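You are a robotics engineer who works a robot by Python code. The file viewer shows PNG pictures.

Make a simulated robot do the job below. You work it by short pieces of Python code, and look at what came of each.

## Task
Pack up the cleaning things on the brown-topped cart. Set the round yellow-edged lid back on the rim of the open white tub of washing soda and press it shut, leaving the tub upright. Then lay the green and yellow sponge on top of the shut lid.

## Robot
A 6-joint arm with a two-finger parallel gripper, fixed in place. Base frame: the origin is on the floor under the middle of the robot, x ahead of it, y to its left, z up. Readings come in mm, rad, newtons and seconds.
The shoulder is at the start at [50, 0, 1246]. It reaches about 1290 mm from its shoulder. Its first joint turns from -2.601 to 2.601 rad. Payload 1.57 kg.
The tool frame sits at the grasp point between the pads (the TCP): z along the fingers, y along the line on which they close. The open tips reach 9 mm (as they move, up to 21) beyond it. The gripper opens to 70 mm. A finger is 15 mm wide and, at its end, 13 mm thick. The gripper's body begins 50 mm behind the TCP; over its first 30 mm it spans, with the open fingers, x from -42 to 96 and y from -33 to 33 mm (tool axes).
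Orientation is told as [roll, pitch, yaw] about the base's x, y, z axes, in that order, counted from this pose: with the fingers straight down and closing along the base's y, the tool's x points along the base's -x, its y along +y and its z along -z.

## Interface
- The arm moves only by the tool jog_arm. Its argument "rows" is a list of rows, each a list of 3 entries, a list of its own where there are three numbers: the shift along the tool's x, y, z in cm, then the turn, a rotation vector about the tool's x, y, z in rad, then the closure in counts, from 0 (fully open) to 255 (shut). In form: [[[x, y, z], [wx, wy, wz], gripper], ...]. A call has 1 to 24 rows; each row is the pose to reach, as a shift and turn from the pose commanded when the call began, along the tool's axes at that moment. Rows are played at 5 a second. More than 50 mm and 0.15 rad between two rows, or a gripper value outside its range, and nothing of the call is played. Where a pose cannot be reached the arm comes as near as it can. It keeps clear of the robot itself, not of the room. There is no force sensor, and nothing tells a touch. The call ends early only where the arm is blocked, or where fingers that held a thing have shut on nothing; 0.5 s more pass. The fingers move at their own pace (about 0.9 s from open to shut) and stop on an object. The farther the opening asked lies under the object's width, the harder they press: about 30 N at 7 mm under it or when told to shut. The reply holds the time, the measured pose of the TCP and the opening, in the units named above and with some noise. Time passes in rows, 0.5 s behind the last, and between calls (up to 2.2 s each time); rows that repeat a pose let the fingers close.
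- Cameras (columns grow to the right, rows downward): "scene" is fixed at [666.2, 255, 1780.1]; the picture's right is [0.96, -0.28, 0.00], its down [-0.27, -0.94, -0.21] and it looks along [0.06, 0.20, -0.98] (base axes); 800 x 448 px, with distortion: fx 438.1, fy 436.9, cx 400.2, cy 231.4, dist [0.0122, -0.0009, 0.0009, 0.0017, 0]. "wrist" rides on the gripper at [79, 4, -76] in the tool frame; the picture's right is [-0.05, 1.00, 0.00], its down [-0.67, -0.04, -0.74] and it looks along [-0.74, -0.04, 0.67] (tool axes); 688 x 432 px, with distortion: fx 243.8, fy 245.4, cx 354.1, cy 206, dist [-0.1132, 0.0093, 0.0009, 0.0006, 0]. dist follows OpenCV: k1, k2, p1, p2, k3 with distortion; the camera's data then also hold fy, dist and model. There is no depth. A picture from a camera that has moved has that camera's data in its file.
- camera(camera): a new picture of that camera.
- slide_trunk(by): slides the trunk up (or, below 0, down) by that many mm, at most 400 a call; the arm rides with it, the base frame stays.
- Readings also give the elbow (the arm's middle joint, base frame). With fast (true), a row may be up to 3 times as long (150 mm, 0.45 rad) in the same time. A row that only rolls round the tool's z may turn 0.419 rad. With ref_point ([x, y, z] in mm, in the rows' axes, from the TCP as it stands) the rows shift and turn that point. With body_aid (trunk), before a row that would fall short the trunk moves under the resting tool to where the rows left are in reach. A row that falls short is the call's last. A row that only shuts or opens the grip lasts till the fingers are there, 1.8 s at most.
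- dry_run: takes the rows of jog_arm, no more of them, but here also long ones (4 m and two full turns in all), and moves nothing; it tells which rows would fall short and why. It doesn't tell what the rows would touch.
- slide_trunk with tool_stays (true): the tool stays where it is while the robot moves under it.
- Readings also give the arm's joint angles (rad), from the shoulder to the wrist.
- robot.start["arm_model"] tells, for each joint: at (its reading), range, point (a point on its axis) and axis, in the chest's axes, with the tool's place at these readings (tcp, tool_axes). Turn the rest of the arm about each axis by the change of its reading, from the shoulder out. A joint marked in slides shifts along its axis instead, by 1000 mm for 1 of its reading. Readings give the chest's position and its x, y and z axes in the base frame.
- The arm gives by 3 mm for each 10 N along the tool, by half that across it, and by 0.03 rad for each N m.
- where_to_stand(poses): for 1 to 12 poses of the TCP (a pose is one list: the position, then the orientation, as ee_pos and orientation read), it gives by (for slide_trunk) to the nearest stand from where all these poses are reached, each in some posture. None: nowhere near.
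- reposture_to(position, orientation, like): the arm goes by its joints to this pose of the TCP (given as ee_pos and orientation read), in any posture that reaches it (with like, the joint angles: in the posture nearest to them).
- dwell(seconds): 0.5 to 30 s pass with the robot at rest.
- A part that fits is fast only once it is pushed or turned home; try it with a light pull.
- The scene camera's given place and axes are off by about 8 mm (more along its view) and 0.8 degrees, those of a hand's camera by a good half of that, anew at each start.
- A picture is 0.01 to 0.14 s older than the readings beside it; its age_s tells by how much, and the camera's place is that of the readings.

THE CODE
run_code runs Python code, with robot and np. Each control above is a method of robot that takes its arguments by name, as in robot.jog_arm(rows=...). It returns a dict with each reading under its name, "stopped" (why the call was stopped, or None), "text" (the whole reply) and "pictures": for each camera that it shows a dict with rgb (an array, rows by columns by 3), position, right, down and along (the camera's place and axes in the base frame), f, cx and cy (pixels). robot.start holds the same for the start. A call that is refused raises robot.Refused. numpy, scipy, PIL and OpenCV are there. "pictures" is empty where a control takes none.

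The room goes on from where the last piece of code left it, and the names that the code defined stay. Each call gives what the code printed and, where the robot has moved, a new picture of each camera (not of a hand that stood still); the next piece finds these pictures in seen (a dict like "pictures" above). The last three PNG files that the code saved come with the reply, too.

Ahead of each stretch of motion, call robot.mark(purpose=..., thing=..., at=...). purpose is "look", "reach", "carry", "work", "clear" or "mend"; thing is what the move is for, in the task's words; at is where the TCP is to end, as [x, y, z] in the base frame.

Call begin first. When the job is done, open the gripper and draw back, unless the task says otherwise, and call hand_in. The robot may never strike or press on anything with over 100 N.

Request:
begin()

```text
The code runs in /workdir/runs/start0.
time: 0.0
ee_pos: [384.7, 594.9, 1060.2]
orientation: [0.0, 0.0, 0.001]
opening: 69.7
joint angles: [-1.058, 0.0, 0.099, 0.105, 0.0, -1.571, 1.058]
elbow: [337.1, 506.5, 1246.6]
trunk travel left (down, up): [-741.0, 229.0]
chest position: [0.5, 1.7, 1244.9]
chest axes: [[1.0, 0.0, 0.0], [0.0, 1.0, -0.0001], [0.0, 0.0001, 1.0]]
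at 0 s; pictures: scene, wrist
```

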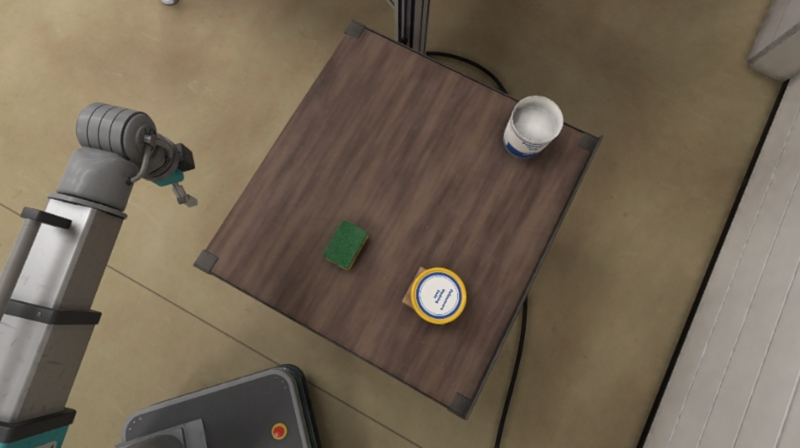

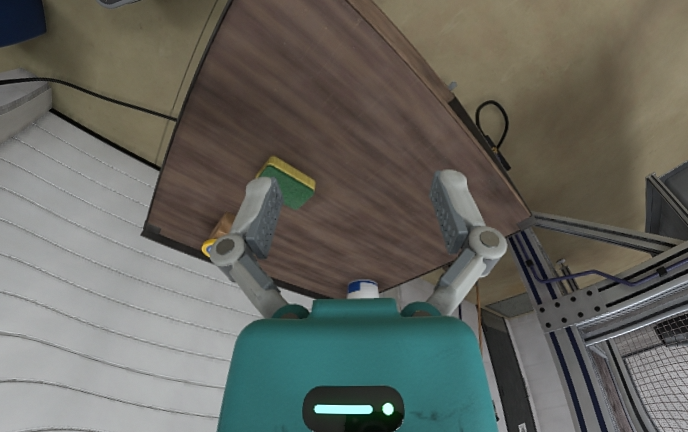

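```python
import cv2, json
from PIL import Image
s=robot.start
print(s.keys())
print(s['text'])
print(s['arm_model'])
for k,p in s['pictures'].items():
    print(k,{a:(b if a!='rgb' else b.shape) for a,b in p.items()})
def crop(p,box,sc,name):
    im=Image.fromarray(p['rgb']).crop(box)
    im=im.resize((im.width*sc,im.height*sc),Image.BICUBIC); im.save(name)
sc=s['pictures']['scene']
crop(sc,(380,240,490,340),8,'lid.png')
crop(sc,(480,80,590,180),8,'tub.png')
crop(s['pictures']['wrist'],(130,130,430,330),4,'w.png')
```

```text
dict_keys(['stopped', 'text', 'time', 'ee_pos', 'orientation', 'opening', 'joint angles', 'elbow', 'trunk travel left (down, up)', 'chest position', 'chest axes', 'pictures', 'arm_model'])
time: 0.0
ee_pos: [384.7, 594.9, 1060.2]
orientation: [0.0, 0.0, 0.001]
opening: 69.7
joint angles: [-1.058, 0.0, 0.099, 0.105, 0.0, -1.571, 1.058]
elbow: [337.1, 506.5, 1246.6]
trunk travel left (down, up): [-741.0, 229.0]
chest position: [0.5, 1.7, 1244.9]
chest axes: [[1.0, 0.0, 0.0], [0.0, 1.0, -0.0001], [0.0, 0.0001, 1.0]]
{'at': [-1.05784, 0.0, 0.09913, 0.1042, 0.0, -1.5708, 1.05784], 'range': [[-2.56563, 2.56563], [0.0, 0.0], [0.0, 0.31416], [0.0, 0.31416], [-2.86234, 2.86234], [-2.00713, 2.00713], [-3.00197, 3.00197]], 'point': [[50.0, -0.1, -109.8], [50.0, -0.1, 0.2], [275.3, 400.0, 0.2], [336.3, 508.2, 0.2], [336.3, 508.2, 0.2], [385.3, 595.4, 0.2], [385.4, 595.4, -64.8]], 'axis': [[0.0, 0.0001, -1.0], [0.0, 0.0, 0.0], [0.4907, 0.8713, 0.0001], [0.4907, 0.8713, 0.0001], [0.4907, 0.8713, 0.0001], [0.8713, -0.4907, 0.0], [0.0001, 0.0001, -1.0]], 'slides': [False, False, True, True, False, False, False], 'tcp': [385.4, 595.4, -185.9], 'tool_axes': [[-1.0, -0.0001, -0.0001], [-0.0001, 1.0, 0.0001], [0.0001, 0.0001, -1.0]]}
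scene {'position': array([ 666.2,  255. , 1780.1]), 'right': array([ 0.9601, -0.2798,  0.    ]), 'down': array([-0.2734, -0.9381, -0.2127]), 'along': array([ 0.0595,  0.2042, -0.9771]), 'f': 438.1, 'cx': 400.2, 'cy': 231.4, 'fy': 436.9, 'dist': array([ 0.0122, -0.0009,  0.0009,  0.0017,  0.    ]), 'model': 'radial', 'age_s': 0.057, 'rgb': (448, 800, 3)}
wrist {'position': array([ 305.2,  599.3, 1137.8]), 'right': array([ 5.340e-02,  9.986e-01, -6.000e-04]), 'down': array([ 0.6653, -0.0352,  0.7457]), 'along': array([ 0.7447, -0.0402, -0.6662]), 'f': 243.8, 'cx': 354.1, 'cy': 206.0, 'fy': 245.4, 'dist': array([-0.1132,  0.0093,  0.0009,  0.0006,  0.    ]), 'model': 'radial', 'age_s': 0.031, 'rgb': (432, 688, 3)}
at 0 s; pictures: lid.png, tub.png, w.png
```

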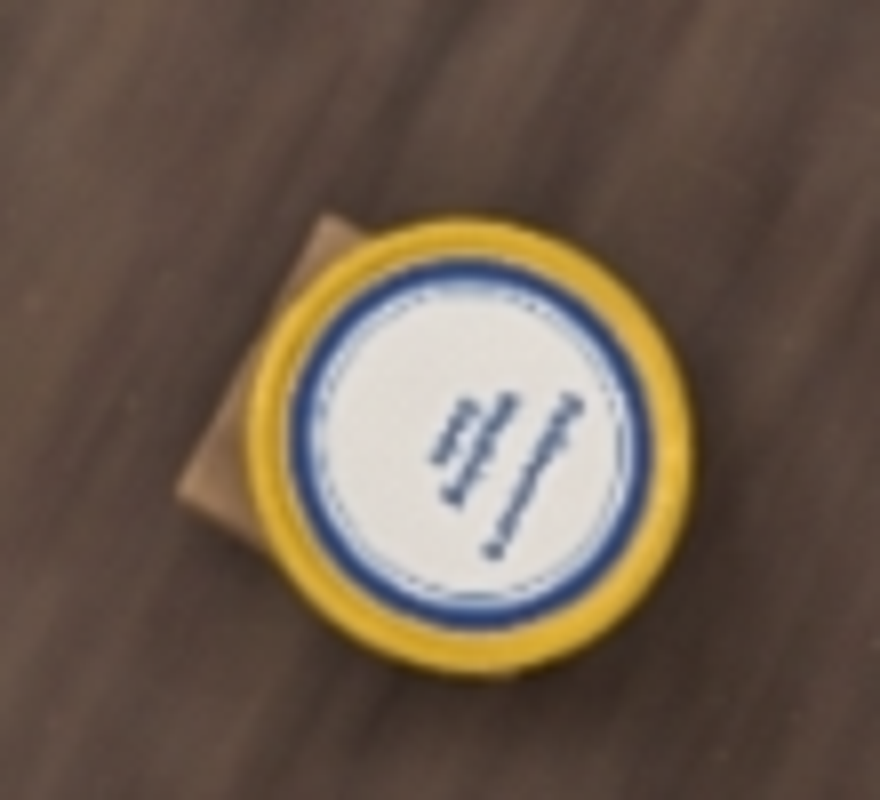

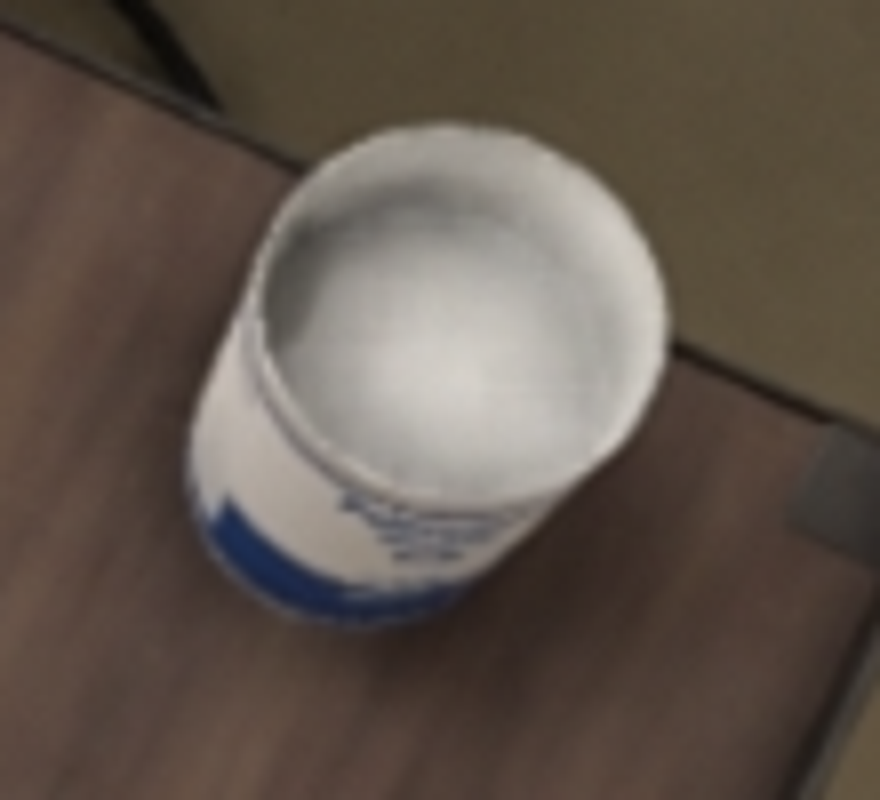

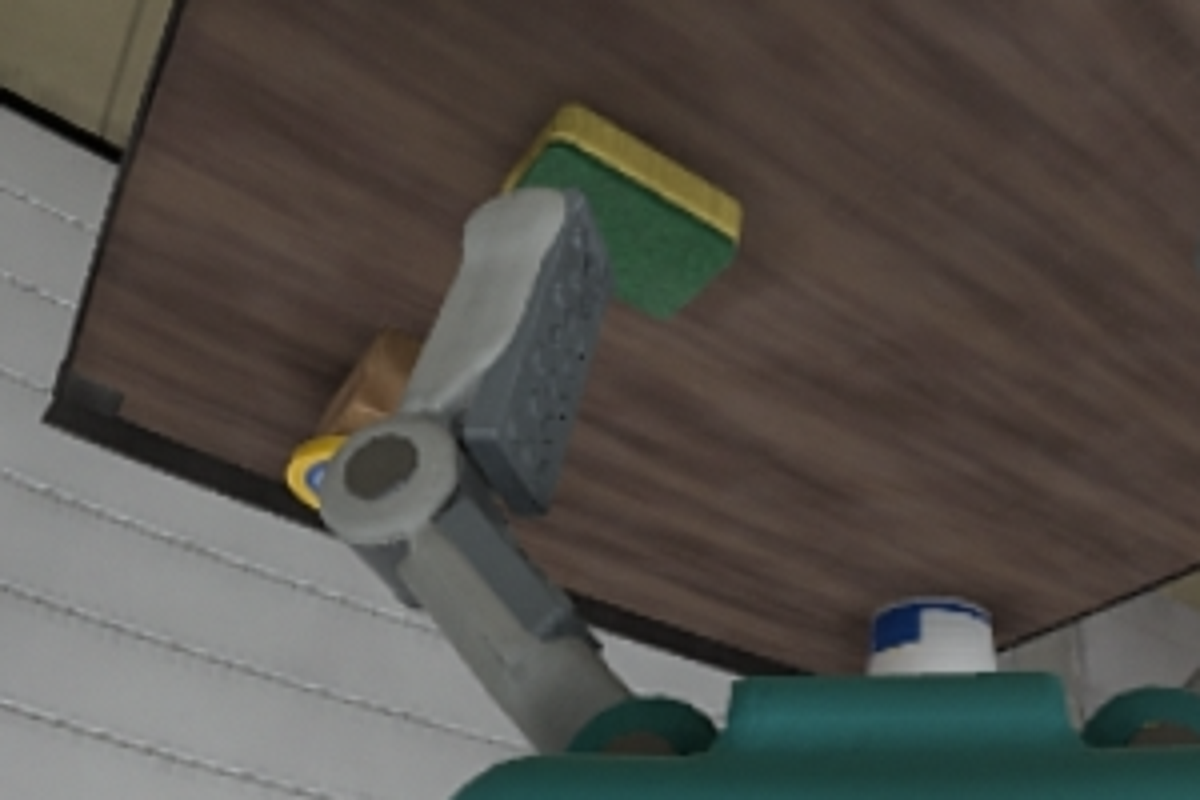

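```python
def K(p): return np.array([[p['f'],0,p['cx']],[0,p['fy'],p['cy']],[0,0,1.]])
def Rc(p): return np.array([p['right'],p['down'],p['along']]).T
def ray(p,uv):
    uv=np.array(uv,float).reshape(-1,1,2)
    n=cv2.undistortPointsIter(uv,K(p),np.array(p['dist']),None,None,(3,100,1e-9)).reshape(-1,2)
    d=np.c_[n,np.ones(len(n))]@Rc(p).T
    d/=np.linalg.norm(d,axis=1)[:,None]
    return d if len(d)>1 else d[0]
def proj(p,X):
    X=np.array(X,float).reshape(-1,3)
    c=(X-p['position'])@Rc(p)
    uv,_=cv2.projectPoints(c,np.zeros(3),np.zeros(3),K(p),np.array(p['dist']))
    uv=uv.reshape(-1,2)
    return uv if len(uv)>1 else uv[0]
def onz(p,uv,z):
    d=ray(p,uv); o=p['position']
    t=(z-o[2])/d[...,2]
    return o+d*np.array(t)[...,None]
def tri(obs):
    A=np.zeros((3,3));b=np.zeros(3)
    for p,uv in obs:
        d=ray(p,uv);M=np.eye(3)-np.outer(d,d);A+=M;b+=M@p['position']
    X=np.linalg.solve(A,b)
    return X,[np.round(proj(p,X)-uv,1) for p,uv in obs]
np.set_printoptions(precision=3,suppress=True)
w0=s['pictures']['wrist']
crop(sc,(310,205,385,280),10,'sp.png')
crop(sc,(180,0,620,440),3,'cart.png')
crop(w0,(100,0,600,330),3,'w.png')
print(tri([(sc,(467,418)),(w0,(141,235))]))
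print(tri([(sc,(353,19)),(w0,(533,215))]))
```

```text
(array([741.726,  38.674, 822.196]), [array([-1.4,  2.4]), array([2.1, 0.8])])
(array([ 769.829, 1034.098,  777.029]), [array([2. , 3.9]), array([4.4, 1.1])])
at 0 s; pictures: sp.png, cart.png, w.png
```

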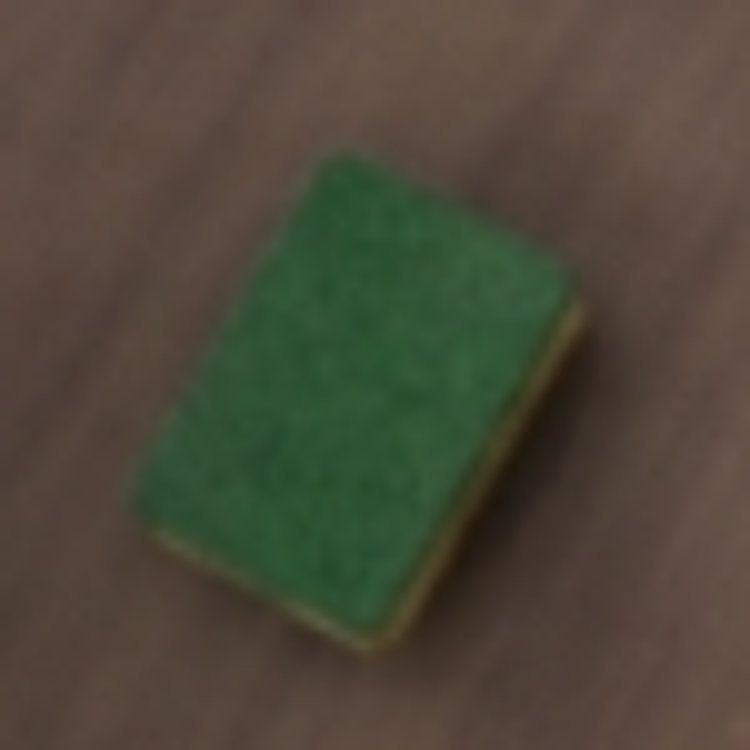

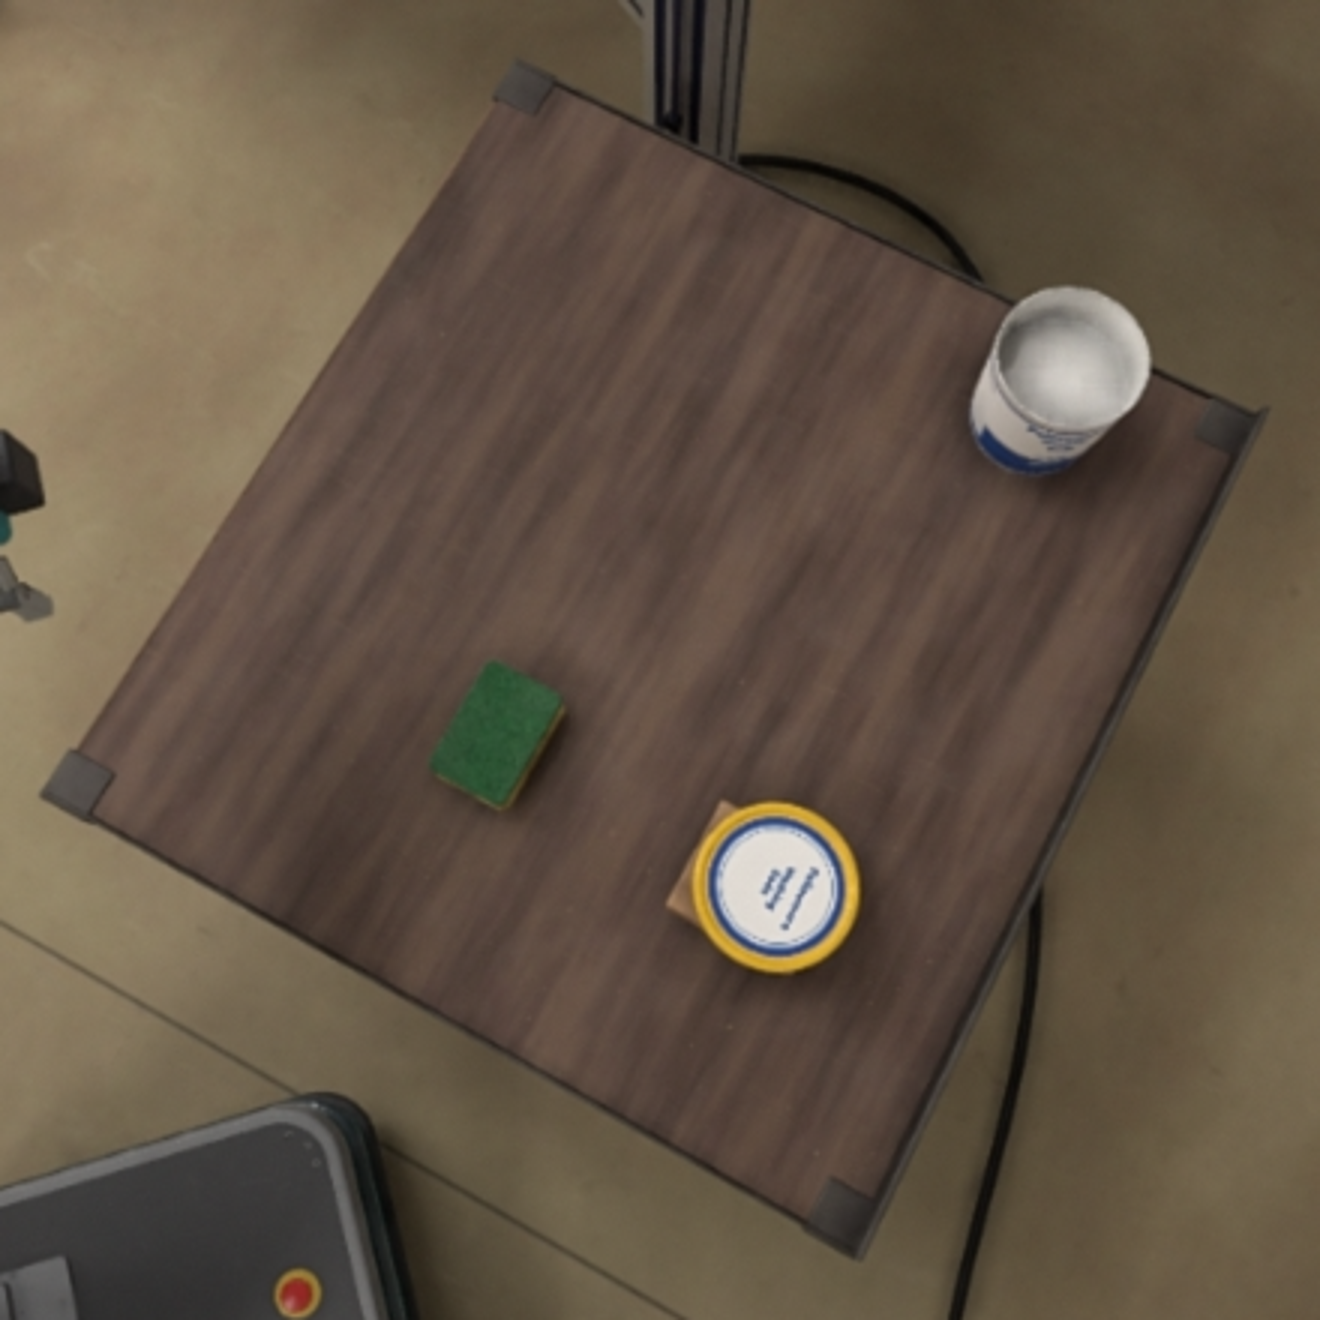

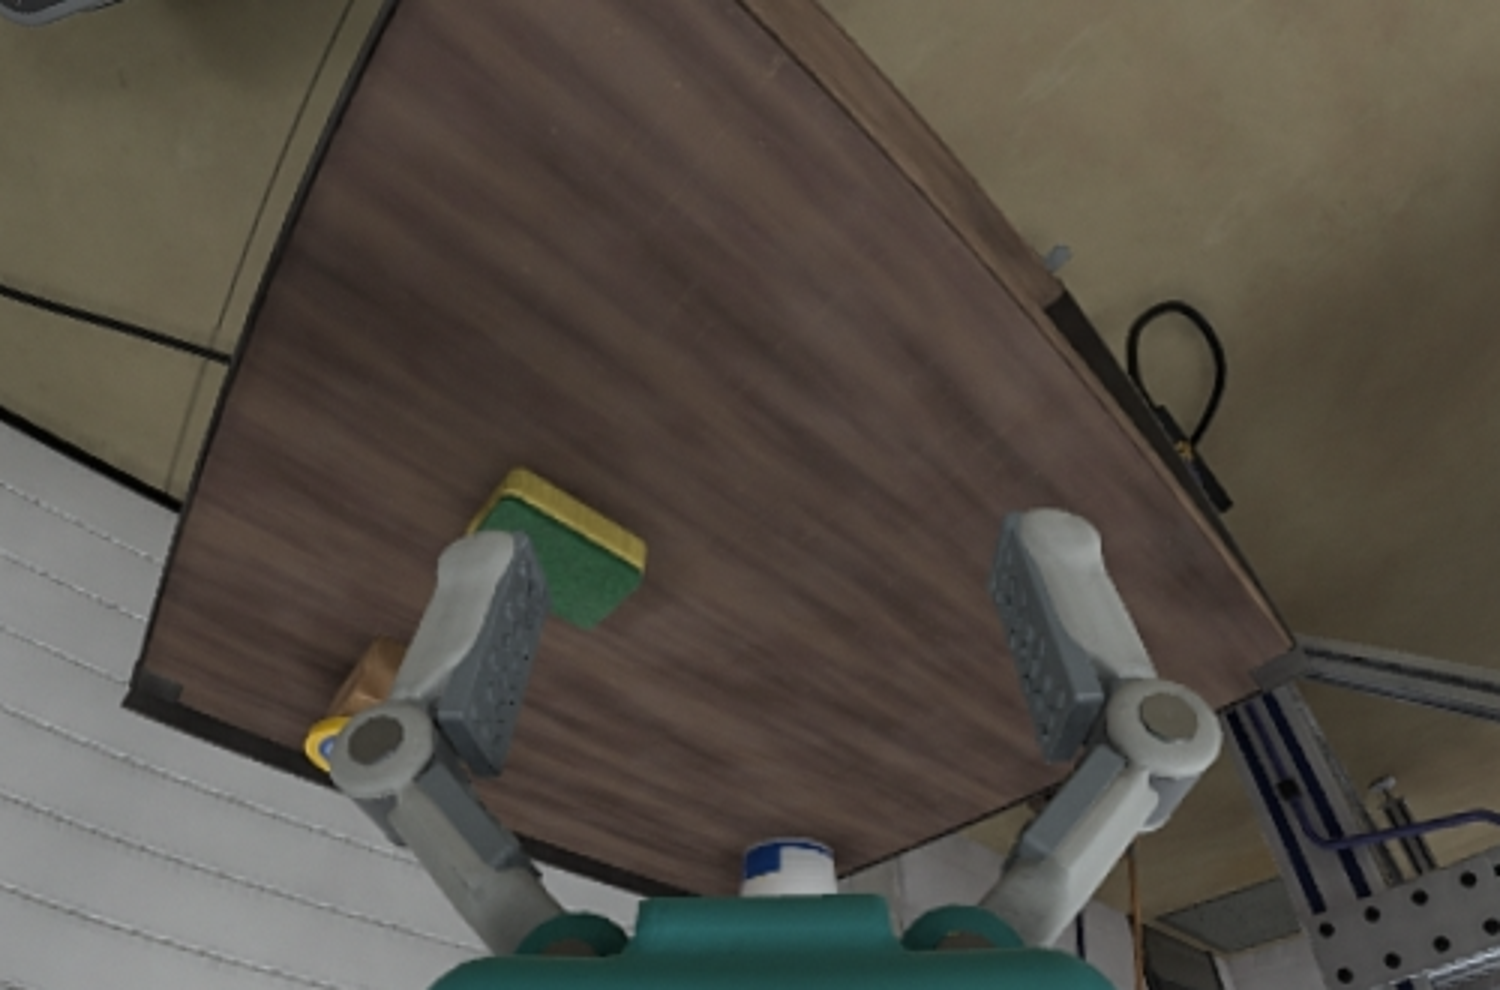

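```python
def c2(box,scl,xy): return (box[0]+(xy[0]+0.5)/scl-0.5, box[1]+(xy[1]+0.5)/scl-0.5)
SP=lambda x,y:c2((310,205),10,(x,y)); W4=lambda x,y:c2((130,130),4,(x,y)); L8=lambda x,y:c2((380,240),8,(x,y)); T8=lambda x,y:c2((480,80),8,(x,y))
C3=lambda x,y:c2((180,0),3,(x,y)); W3=lambda x,y:c2((100,0),3,(x,y))
print('sp A',tri([(sc,SP(130,505)),(w0,W4(555,140))]))
print('sp B',tri([(sc,SP(338,145)),(w0,W4(738,245))]))
print('sp C',tri([(sc,SP(575,272)),(w0,W4(668,320))]))
print('cornerplate',tri([(sc,C3(828,1178)),(w0,W4(123,395))]))
print('cornerplate',tri([(sc,C3(533,114)),(w0,W3(1250,672))]))
print('block',tri([(sc,L8(178,492)),(w0,W4(357,402))]))
for z in (790,820,850,880):
    P=onz(sc,[L8(247,440),L8(695,450),L8(470,216),L8(480,678)],z);print(z,P.mean(0),np.linalg.norm(P[0]-P[1]),np.linalg.norm(P[2]-P[3]))
for z in (850,880,900,920):
    P=onz(sc,[T8(252,310),T8(670,320),T8(450,122),T8(470,508)],z);print(z,P.mean(0),np.linalg.norm(P[0]-P[1]),np.linalg.norm(P[2]-P[3]))
print(onz(sc,[(194,264),(353,19),(602,136),(467,418)],790))
print(onz(w0,[W4(385,330),W4(930,598),W4(570,102)],790))
```

```text
sp A (array([544.16, 448.59, 829.19]), [array([-0.4,  0.9]), array([1.2, 0.7])])
sp B (array([608.6  , 513.884, 828.795]), [array([-0.3,  1.3]), array([1.5, 0.8])])
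sp C (array([652.342, 471.209, 832.428]), [array([-0.2,  0.8]), array([0.9, 0.4])])
cornerplate (array([737.756,  90.463, 804.279]), [array([-0.8,  1.5]), array([1.3, 0.6])])
cornerplate (array([762.461, 965.214, 804.307]), [array([0.8, 1.7]), array([1.9, 0.5])])
block (array([682.653, 302.61 , 854.092]), [array([-0.4,  0.9]), array([1. , 0.4])])
790 [768.21  297.271 790.   ] 125.30390597301104 128.50580247135332
820 [765.119 295.99  820.   ] 121.50720141873333 124.61208055019327
850 [762.028 294.709 850.   ] 117.71049686445564 120.71835862903315
880 [758.937 293.429 880.   ] 113.91379231017805 116.82463670787311
850 [1098.593  616.38   850.   ] 119.24796180782788 120.37095358227307
880 [1084.646  604.724  880.   ] 115.40166694250695 116.48843707064162
900 [1075.348  596.953  900.   ] 112.8374703656266 113.90009272955432
920 [1066.05   589.183  920.   ] 110.27327378874611 111.31174838846668
[[ 254.855  520.364  790.   ]
 [ 766.569 1036.694  790.   ]
 [1260.777  553.023  790.   ]
 [ 748.493   35.003  790.   ]]
[[ 699.138  284.938  790.   ]
 [1050.238  585.407  790.   ]
 [ 552.516  440.915  790.   ]]
at 0 s; pictures: none, as the robot has not moved
```

```python
def avg(cam,n=8):
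    ps=[robot.camera(camera=cam)['pictures'][cam] for _ in range(n)]
    p=dict(ps[-1]); p['flt']=np.mean([q['rgb'].astype(np.float32) for q in ps],0)
    p['rgb']=np.clip(p['flt']+0.5,0,255).astype(np.uint8)
    for k in ('position','right','down','along'): p[k]=np.mean([q[k] for q in ps],0)
    return p
S0=avg('scene',12); W0=avg('wrist',8)
def crop(p,box,sc,name,gain=1.0,sharp=0):
    a=p['flt'] if 'flt' in p else p['rgb'].astype(np.float32)
    if sharp: a=a+sharp*(a-cv2.GaussianBlur(a,(0,0),1.0))
    a=a[box[1]:box[3],box[0]:box[2]]*gain
    a=cv2.resize(a,None,fx=sc,fy=sc,interpolation=cv2.INTER_LANCZOS4)
    a=np.clip(a,0,255).astype(np.uint8)
    if name: Image.fromarray(a).save(name)
    return a
crop(S0,(395,255,480,335),12,'lid.png',sharp=1)
crop(S0,(490,85,575,170),12,'tub.png',sharp=1)
crop(W0,(190,200,260,270),14,'w.png',1.3,sharp=1)
print(W0['position'],w0['position'])
```

```text
[ 305.2  599.3 1137.8] [ 305.2  599.3 1137.8]
at 0 s; pictures: lid.png, tub.png, w.png
```

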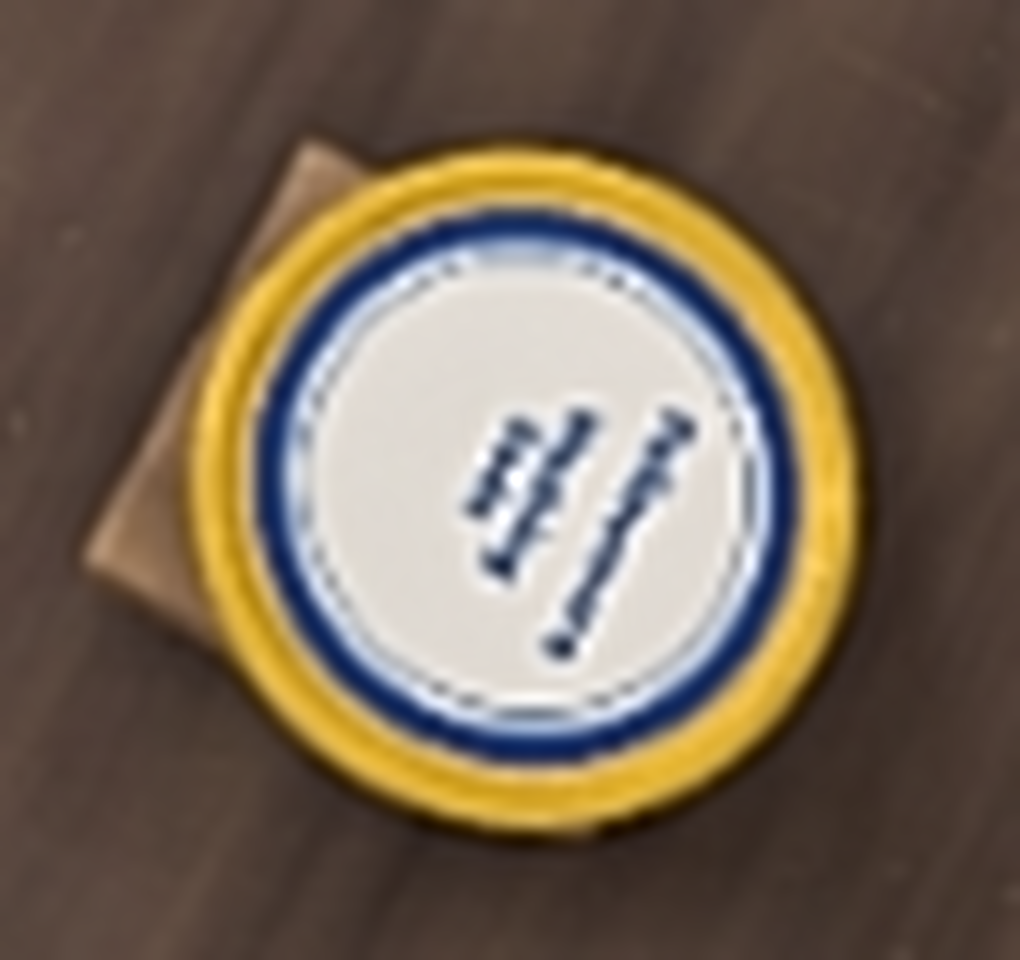

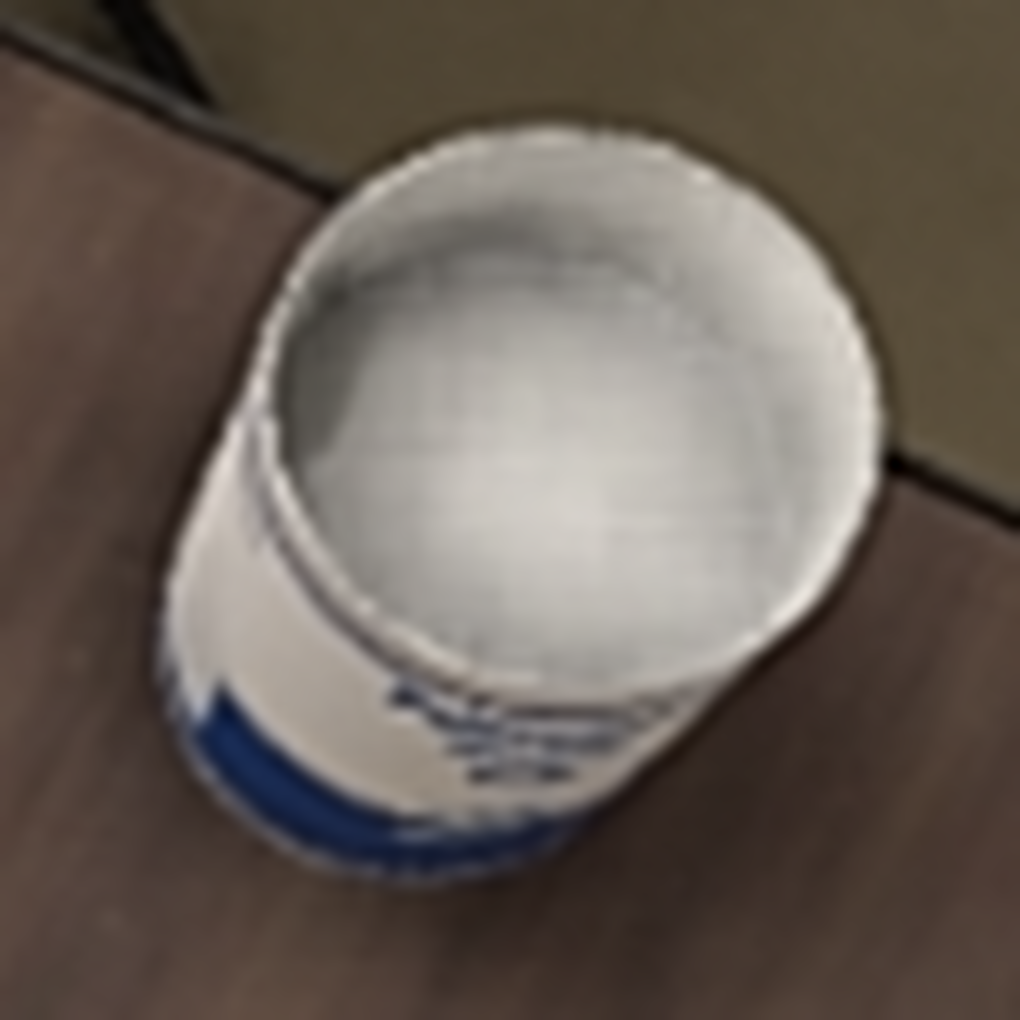

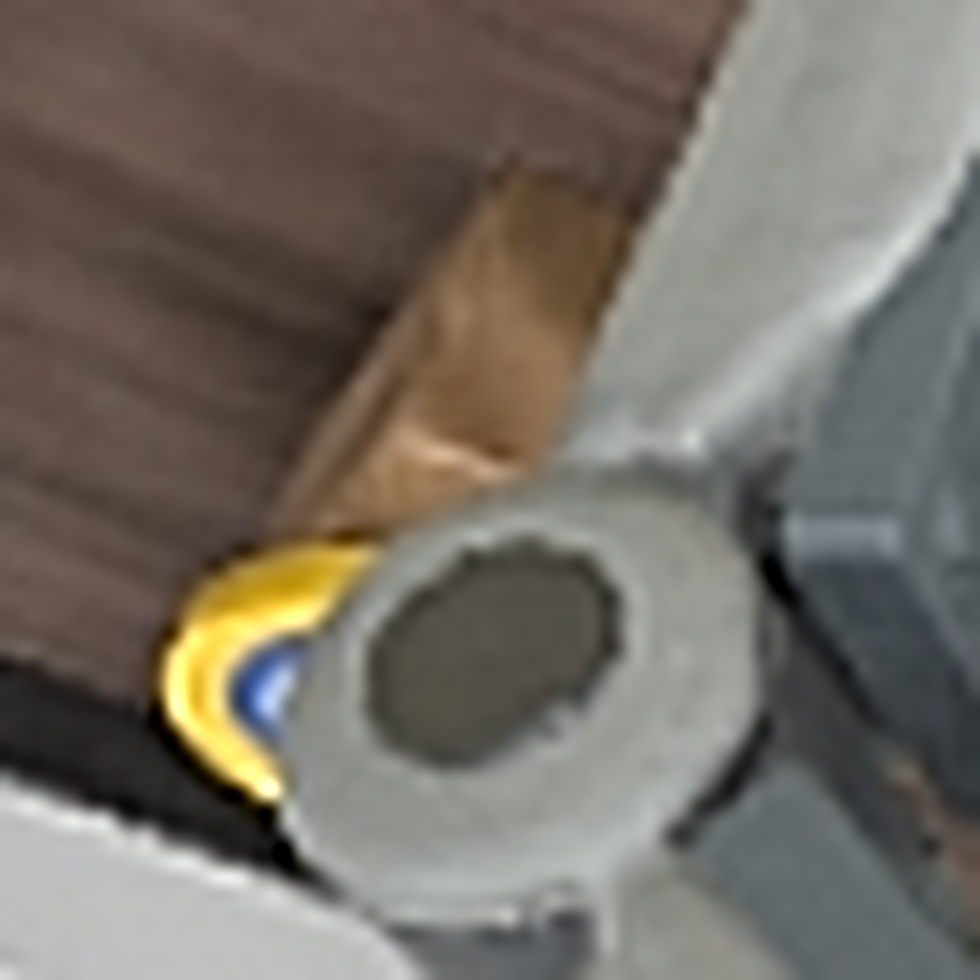

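```python
def overlay(p,box,scl,name,pts=(),lines=(),gain=1.0,sharp=0):
    a=crop(p,box,scl,None,gain,sharp).copy()
    f=lambda uv:((np.array(uv).reshape(-1,2)-box[:2]+0.5)*scl-0.5)
    for X in pts:
        for u in f(proj(p,X)): cv2.circle(a,tuple(int(round(v)) for v in u),3,(255,0,0),-1)
    cols=[(255,0,0),(0,255,255),(255,0,255),(0,255,0),(255,128,0)]
    for i,L in enumerate(lines):
        cv2.polylines(a,[np.round(f(proj(p,L))*16).astype(np.int32)],False,cols[i%5],1,cv2.LINE_AA,4)
    Image.fromarray(a).save(name)
wc=np.array([385.3,595.4,1246]);ax=np.array([0.8713,-0.4907,0])
overlay(S0,(0,80,230,330),5,'arm.png',pts=[wc+t*ax for t in (-60,-40,-20,0,20,40,60)]+[[385,595+35,1051],[385,595-35,1051]],gain=1.3)
L12=lambda x,y:c2((395,255),12,(x,y)); W14=lambda x,y:c2((190,200),14,(x,y))
print(tri([(S0,L12(82,560)),(W0,W14(405,428))]))
print(onz(S0,[L12(82,560),L12(308,135),L12(225,650),L12(375,172)],854))
print(onz(W0,[W14(510,160),W14(270,530)],800))
```

```text
(array([681.647, 302.505, 854.808]), [array([-0.4,  0.9]), array([1. , 0.5])])
[[683.036 304.173 854.   ]
 [742.431 364.605 854.   ]
 [702.511 282.406 854.   ]
 [751.896 354.977 854.   ]]
[[683.985 295.995 800.   ]
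 [782.617 200.581 800.   ]]
at 0 s; pictures: arm.png
```

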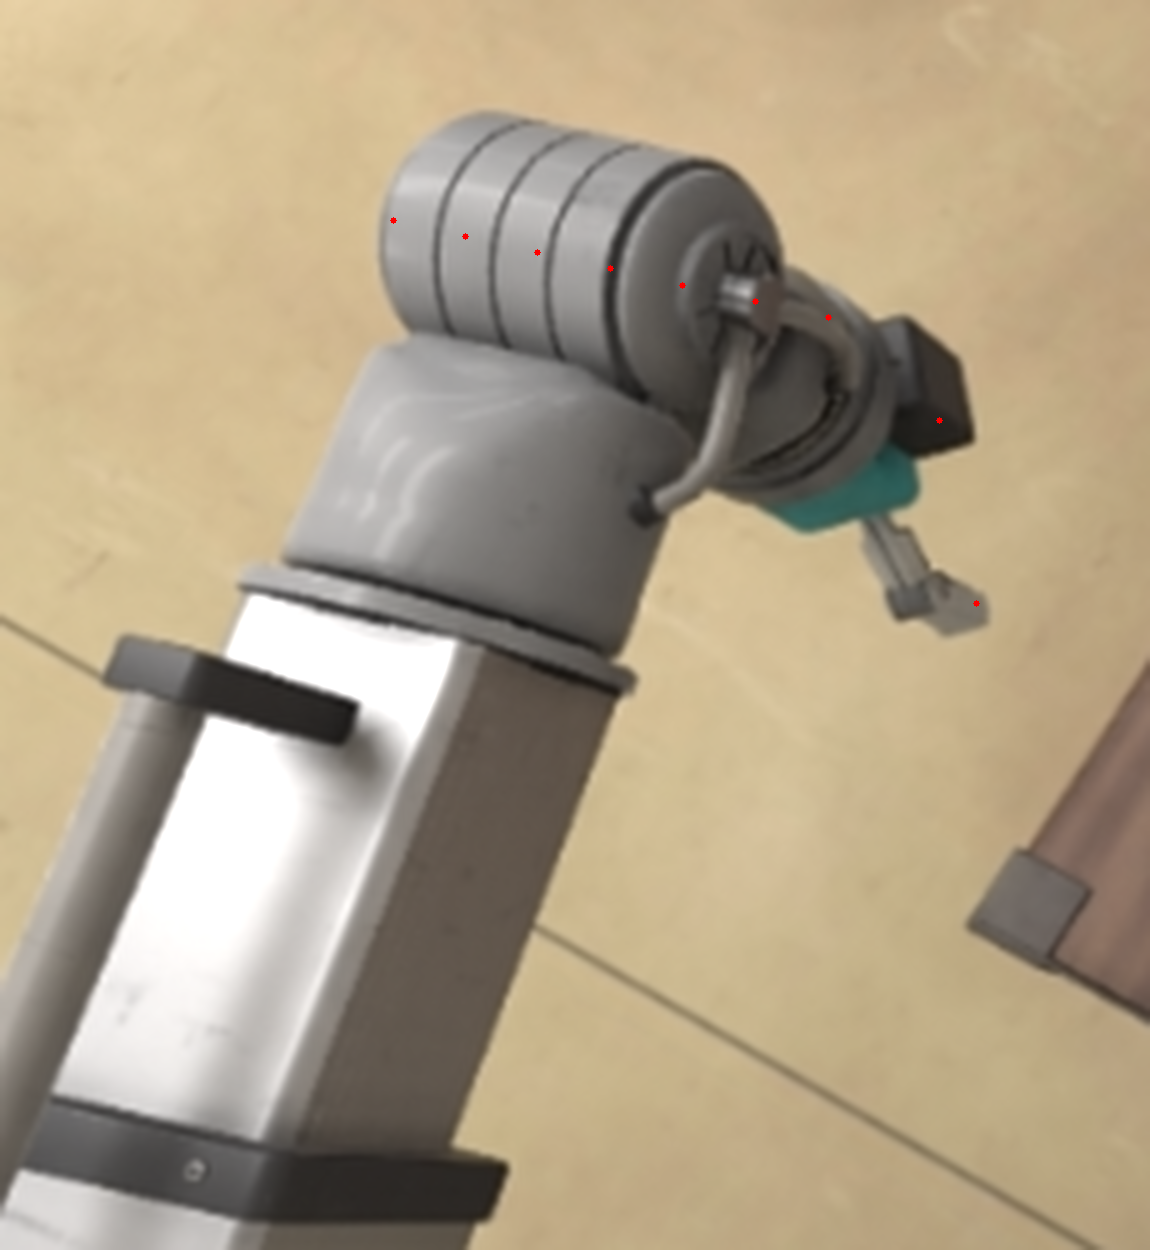

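```python
from scipy.spatial.transform import Rotation as Rot, Slerp
R0=np.diag([-1.,1,-1])
def rpy2R(o): return Rot.from_euler('xyz',o).as_matrix()@R0
def R2rpy(R): return Rot.from_matrix(R@R0.T).as_euler('xyz')
Rx=lambda a:Rot.from_rotvec([a,0,0]).as_matrix(); Ry=lambda a:Rot.from_rotvec([0,a,0]).as_matrix(); Rz=lambda a:Rot.from_rotvec([0,0,a]).as_matrix()
LW=186.
def FK(q):
    a,r,z,q4,q5,q6=q
    R=Rz(a)@Rx(q4)@Ry(-(q5+np.pi/2))@R0@Rz(q6)
    return np.array([50+r*np.cos(a),r*np.sin(a),z])+LW*R[:,2],R
def IK(p,R):
    w=p-LW*R[:,2];a=np.arctan2(w[1],w[0]-50);r=np.hypot(w[0]-50,w[1])
    d=Rz(-a)@R[:,2]; q5=-np.arccos(d[0]); q4=np.arctan2(d[1],-d[2])
    M=(Rz(a)@Rx(q4)@Ry(-(q5+np.pi/2))@R0).T@R
    return np.array([a,r,w[2],q4,q5,np.arctan2(M[1,0],M[0,0])])
def side(head,pitch=0,roll=0):
    h,pt=np.radians(head),np.radians(pitch)
    z=np.array([np.cos(h)*np.cos(pt),np.sin(h)*np.cos(pt),-np.sin(pt)]);x=np.array([-np.sin(h),np.cos(h),0])
    return np.array([x,np.cross(z,x),z]).T@Rz(np.radians(roll))
cmd=[np.array([385.,595.2,1060.]),rpy2R([0,0,0])]
def mkrows(poses,base=None):
    p0,Rr=base or cmd
    return [[(Rr.T@(p-p0)/10).tolist(),Rot.from_matrix(Rr.T@R).as_rotvec().tolist(),int(round(g))] for p,R,g in poses]
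print(IK(*cmd))
lidc=np.array([760,294,860.]);R1=side(45);pre=lidc-(71.5+35)*R1[:,2]
print(pre,IK(pre,R1),R2rpy(R1))
def jpath(a,b,n,g0,g1):
    qa,qb=IK(*a),IK(*b);out=[]
    for i in range(1,n+1):
        t=i/n; u=0.5*t+0.5*(3*t*t-2*t**3)
        out.append((*FK(qa+(qb-qa)*u),g0+(g1-g0)*t))
    return out
P=jpath(cmd,(pre,R1),24,0,100)
print(robot.dry_run(rows=mkrows(P))['text'])
print(robot.dry_run(rows=[[[0,0,z],[0,0,0],0] for z in (2,4,6,8,10,15,20)])['text'])
print(robot.where_to_stand(poses=[list(pre)+list(R2rpy(R1))])['text'])
for p,R,g in P[::2]: print(p,p+R@[79,4,-76],R[:,2])
```

```text
[   1.058  682.999 1246.       0.      -1.571    1.058]
[684.693 218.693 860.   ] [  0.172 510.666 860.      1.571  -0.614   0.   ] [ 1.571  0.    -0.785]
would fall short: row 1, 2, 3, 4, 5, 6, 7, 8, 9, 10, 11, 12, 13, 14, 15, 16, 17, 18, 19, 20, 21, 22, 23, 24 (row 1: the arm can't take that pose from this posture; short by 11.0 mm and 0.035 rad; no clear posture reaches the last pose from here; with body_aid the robot looks for a place from which the rows are in reach)
would fall short: row 1, 2, 3, 4, 5, 6, 7 (row 1: the arm can't take that pose from this posture; short by 20.0 mm and 0.0 rad; the last pose is in reach with the trunk moved by -200.0 mm; with body_aid the robot looks for a place from which the rows are in reach)
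by: None
[ 391.449  591.716 1051.153] [ 313.989  592.518 1128.821] [-0.02   0.038 -0.999]
[ 408.301  582.521 1029.793] [ 334.365  574.812 1110.46 ] [-0.065  0.139 -0.988]
[ 430.068  570.28  1006.125] [ 359.277  551.801 1087.858] [-0.102  0.271 -0.957]
[456.563 554.332 982.881] [ 387.176  524.1   1062.282] [-0.117  0.423 -0.899]
[487.518 533.364 961.95 ] [ 416.634  492.36  1034.938] [-0.096  0.579 -0.81 ]
[522.058 505.754 944.093] [ 446.373  457.245 1006.956] [-0.033  0.72  -0.693]
[558.352 470.299 928.978] [475.232 419.423 979.333] [ 0.07   0.826 -0.559]
[593.732 427.051 915.561] [502.093 379.686 952.869] [ 0.201  0.886 -0.419]
[625.31  377.852 902.69 ] [525.873 339.169 928.163] [ 0.343  0.895 -0.286]
[650.819 326.296 889.696] [545.642 299.575 905.724] [ 0.477  0.862 -0.173]
[669.248 277.114 876.765] [560.841 263.221 886.142] [ 0.591  0.802 -0.084]
[680.961 235.335 864.964] [571.421 232.854 870.24 ] [ 0.676  0.737 -0.022]
at 0 s; pictures: scene, wrist
```

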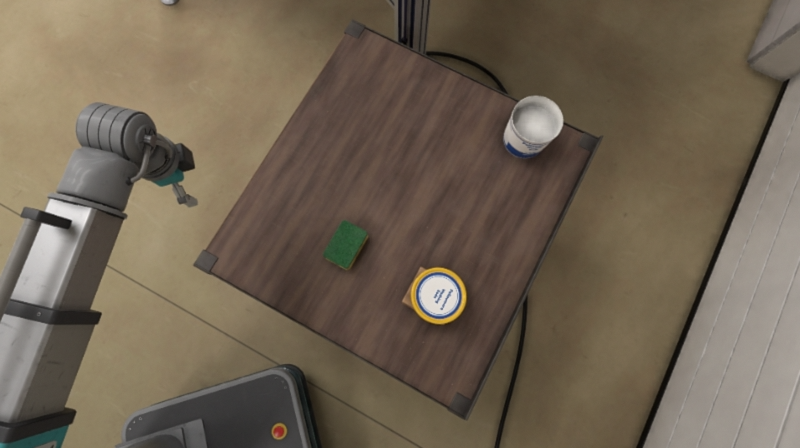

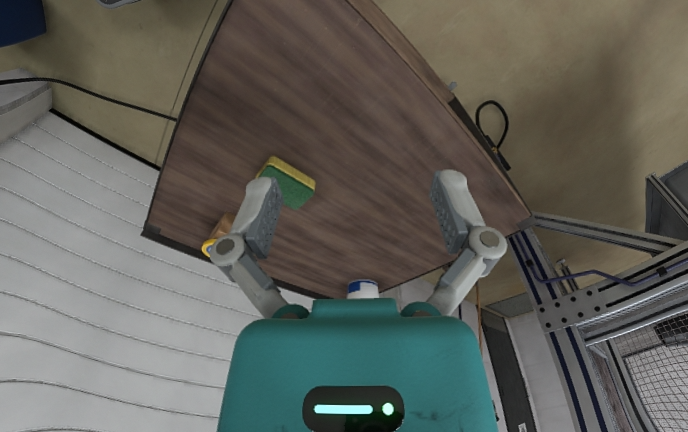

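```python
P=jpath(cmd,(np.array([pre[0],pre[1],1246.]),R1),24,0,100)
print(robot.dry_run(rows=mkrows(P))['text'])
for z in (846,850,855,860,866,871,880,896,946):
    print(z,robot.where_to_stand(poses=[[pre[0],pre[1],z]+list(R2rpy(R1))])['text'])
for z in (0.2,0.5,1,3,-3,7.3):
    print(z,robot.dry_run(rows=[[[0,0,z],[0,0,0],0]])['text'])
print([m for m in dir(robot) if not m.startswith('_')])
```

```text
every row is in reach
846 by: -400.0
850 by: None
855 by: None
860 by: None
866 by: None
871 by: None
880 by: None
896 by: None
946 by: -300.0
0.2 every row is in reach
0.5 would fall short: row 1 (row 1: the arm can't take that pose from this posture; short by 5.0 mm and 0.0 rad; no clear posture reaches the last pose from here; with body_aid the robot looks for a place from which the rows are in reach)
1 would fall short: row 1 (row 1: the arm can't take that pose from this posture; short by 10.0 mm and 0.0 rad; no clear posture reaches the last pose from here; with body_aid the robot looks for a place from which the rows are in reach)
3 would fall short: row 1 (row 1: the arm can't take that pose from this posture; short by 30.0 mm and 0.0 rad; no clear posture reaches the last pose from here; with body_aid the robot looks for a place from which the rows are in reach)
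-3 would fall short: row 1 (row 1: the arm can't take that pose from this posture; short by 30.0 mm and 0.0 rad; no clear posture reaches the last pose from here; with body_aid the robot looks for a place from which the rows are in reach)
7.3 would fall short: row 1 (row 1: the arm can't take that pose from this posture; short by 73.0 mm and 0.0 rad; no clear posture reaches the last pose from here; with body_aid the robot looks for a place from which the rows are in reach)
['Refused', 'start']
at 0 s; pictures: scene, wrist
```

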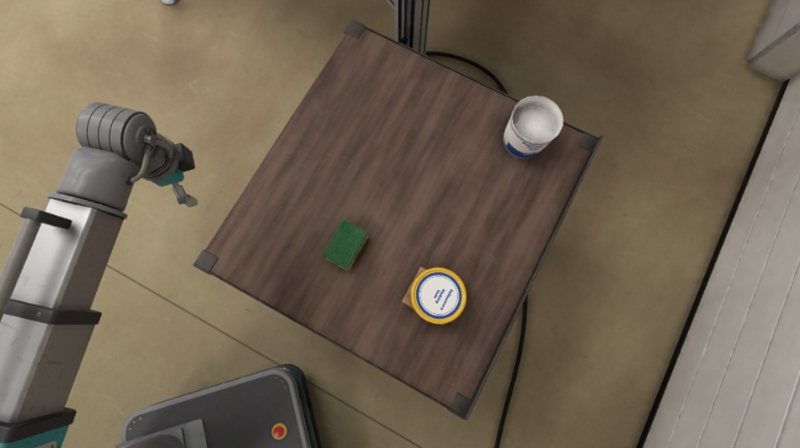

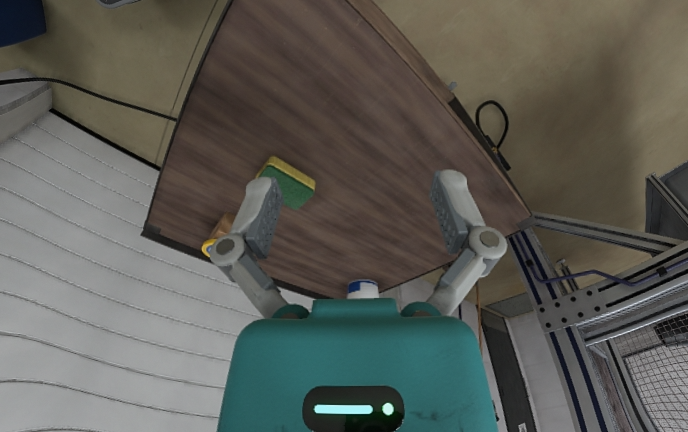

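```python
def check(rows):
    pp=np.zeros(3);Rp=Rot.identity();m=[0,0]
    for r in rows:
        Rr=Rot.from_rotvec(r[1]);m=[max(m[0],np.linalg.norm(np.array(r[0])-pp)*10),max(m[1],(Rp.inv()*Rr).magnitude())];pp=np.array(r[0]);Rp=Rr
    return np.round(m,3)
last=[s]
def report(r):
    last[0]=r;print(r['text'])
    print('cmd',cmd[0],'err',np.array(r['ee_pos'])-cmd[0],Rot.from_matrix(cmd[1].T@rpy2R(r['orientation'])).as_rotvec())
def go(P,**kw):
    rows=mkrows(P);print('steps',check(rows))
    r=robot.jog_arm(rows=rows,**kw)
    if r['stopped'] is None: cmd[0],cmd[1]=np.array(P[-1][0],float),P[-1][1].copy()
    else: cmd[0],cmd[1]=np.array(r['ee_pos'],float),rpy2R(r['orientation']);print('STOPPED',r['stopped'])
    report(r);return r
def trunk(by):
    r=robot.slide_trunk(by=float(by));cmd[0]=cmd[0]+[0,0,by];report(r);return r
P=jpath(cmd,(np.array([pre[0],pre[1],1246.]),R1),18,0,120)
print(check(mkrows(P)))
robot.mark(purpose='reach',thing='round yellow-edged lid',at=[float(pre[0]),float(pre[1]),1246.])
r=go(P)
W1=avg('wrist',6);S1=avg('scene',4)
```

```text
[42.239  0.136]
steps [42.239  0.136]
time: 4.1
ee_pos: [684.5, 218.5, 1244.9]
orientation: [1.567, -0.001, -0.782]
opening: 36.6
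joint angles: [-0.169, 0.0, 0.014, 0.017, 1.566, -0.621, 0.002]
elbow: [454.7, 71.1, 1245.8]
joints allow a turn about the tool's z of: [2.967, -2.967]
trunk travel left (down, up): [-741.0, 229.0]
chest position: [0.7, 1.7, 1245.2]
chest axes: [[1.0, 0.0, -0.0001], [0.0, 1.0, -0.0001], [0.0001, 0.0001, 1.0]]
cmd [ 684.693  218.693 1246.   ] err [-0.193 -0.193 -1.1  ] [ 0.004  0.003 -0.001]
at 4 s; pictures: scene, wrist
```

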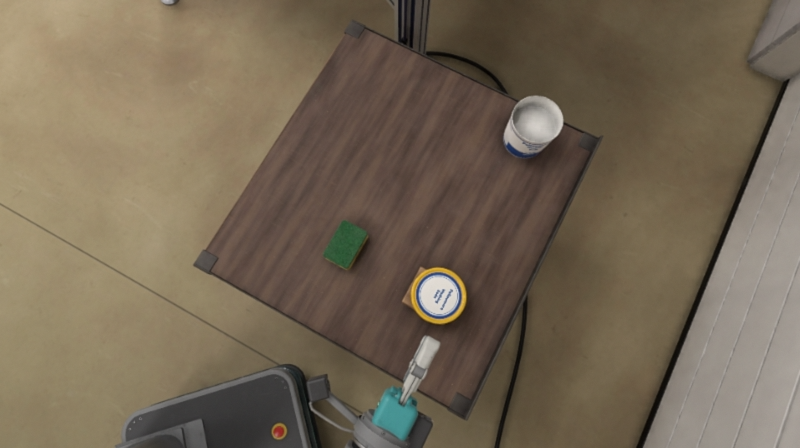

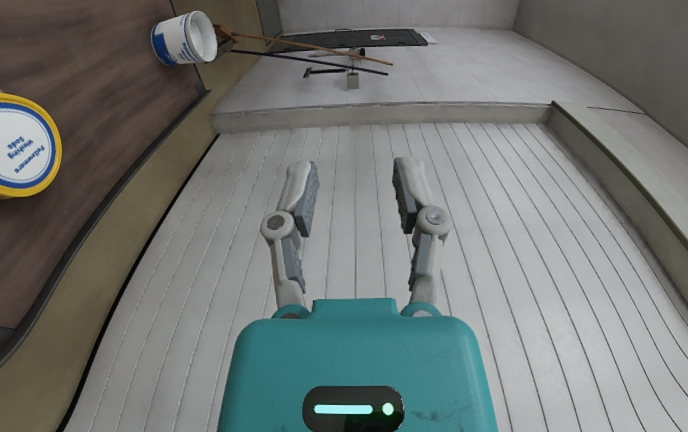

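```python
robot.mark(purpose='reach',thing='round yellow-edged lid',at=[float(pre[0]),float(pre[1]),936.])
r=trunk(-310)
W2=avg('wrist',8);S2=avg('scene',6);r2=r
crop(W2,(130,0,430,260),4,'w.png',1.2)
```

```text
time: 8.0
ee_pos: [684.7, 218.6, 936.9]
orientation: [1.57, -0.003, -0.78]
opening: 36.6
joint angles: [-0.171, 0.0, 0.014, 0.017, 1.569, -0.62, 0.0]
elbow: [457.3, 70.3, 937.2]
trunk travel left (down, up): [-431.0, 539.0]
chest position: [0.5, -0.4, 934.2]
chest axes: [[1.0, 0.0, -0.0001], [0.0, 1.0, 0.0], [0.0001, 0.0, 1.0]]
cmd [684.693 218.693 936.   ] err [ 0.007 -0.093  0.9  ] [ 0.001  0.005 -0.003]
at 8 s; pictures: scene, wrist, w.png
```

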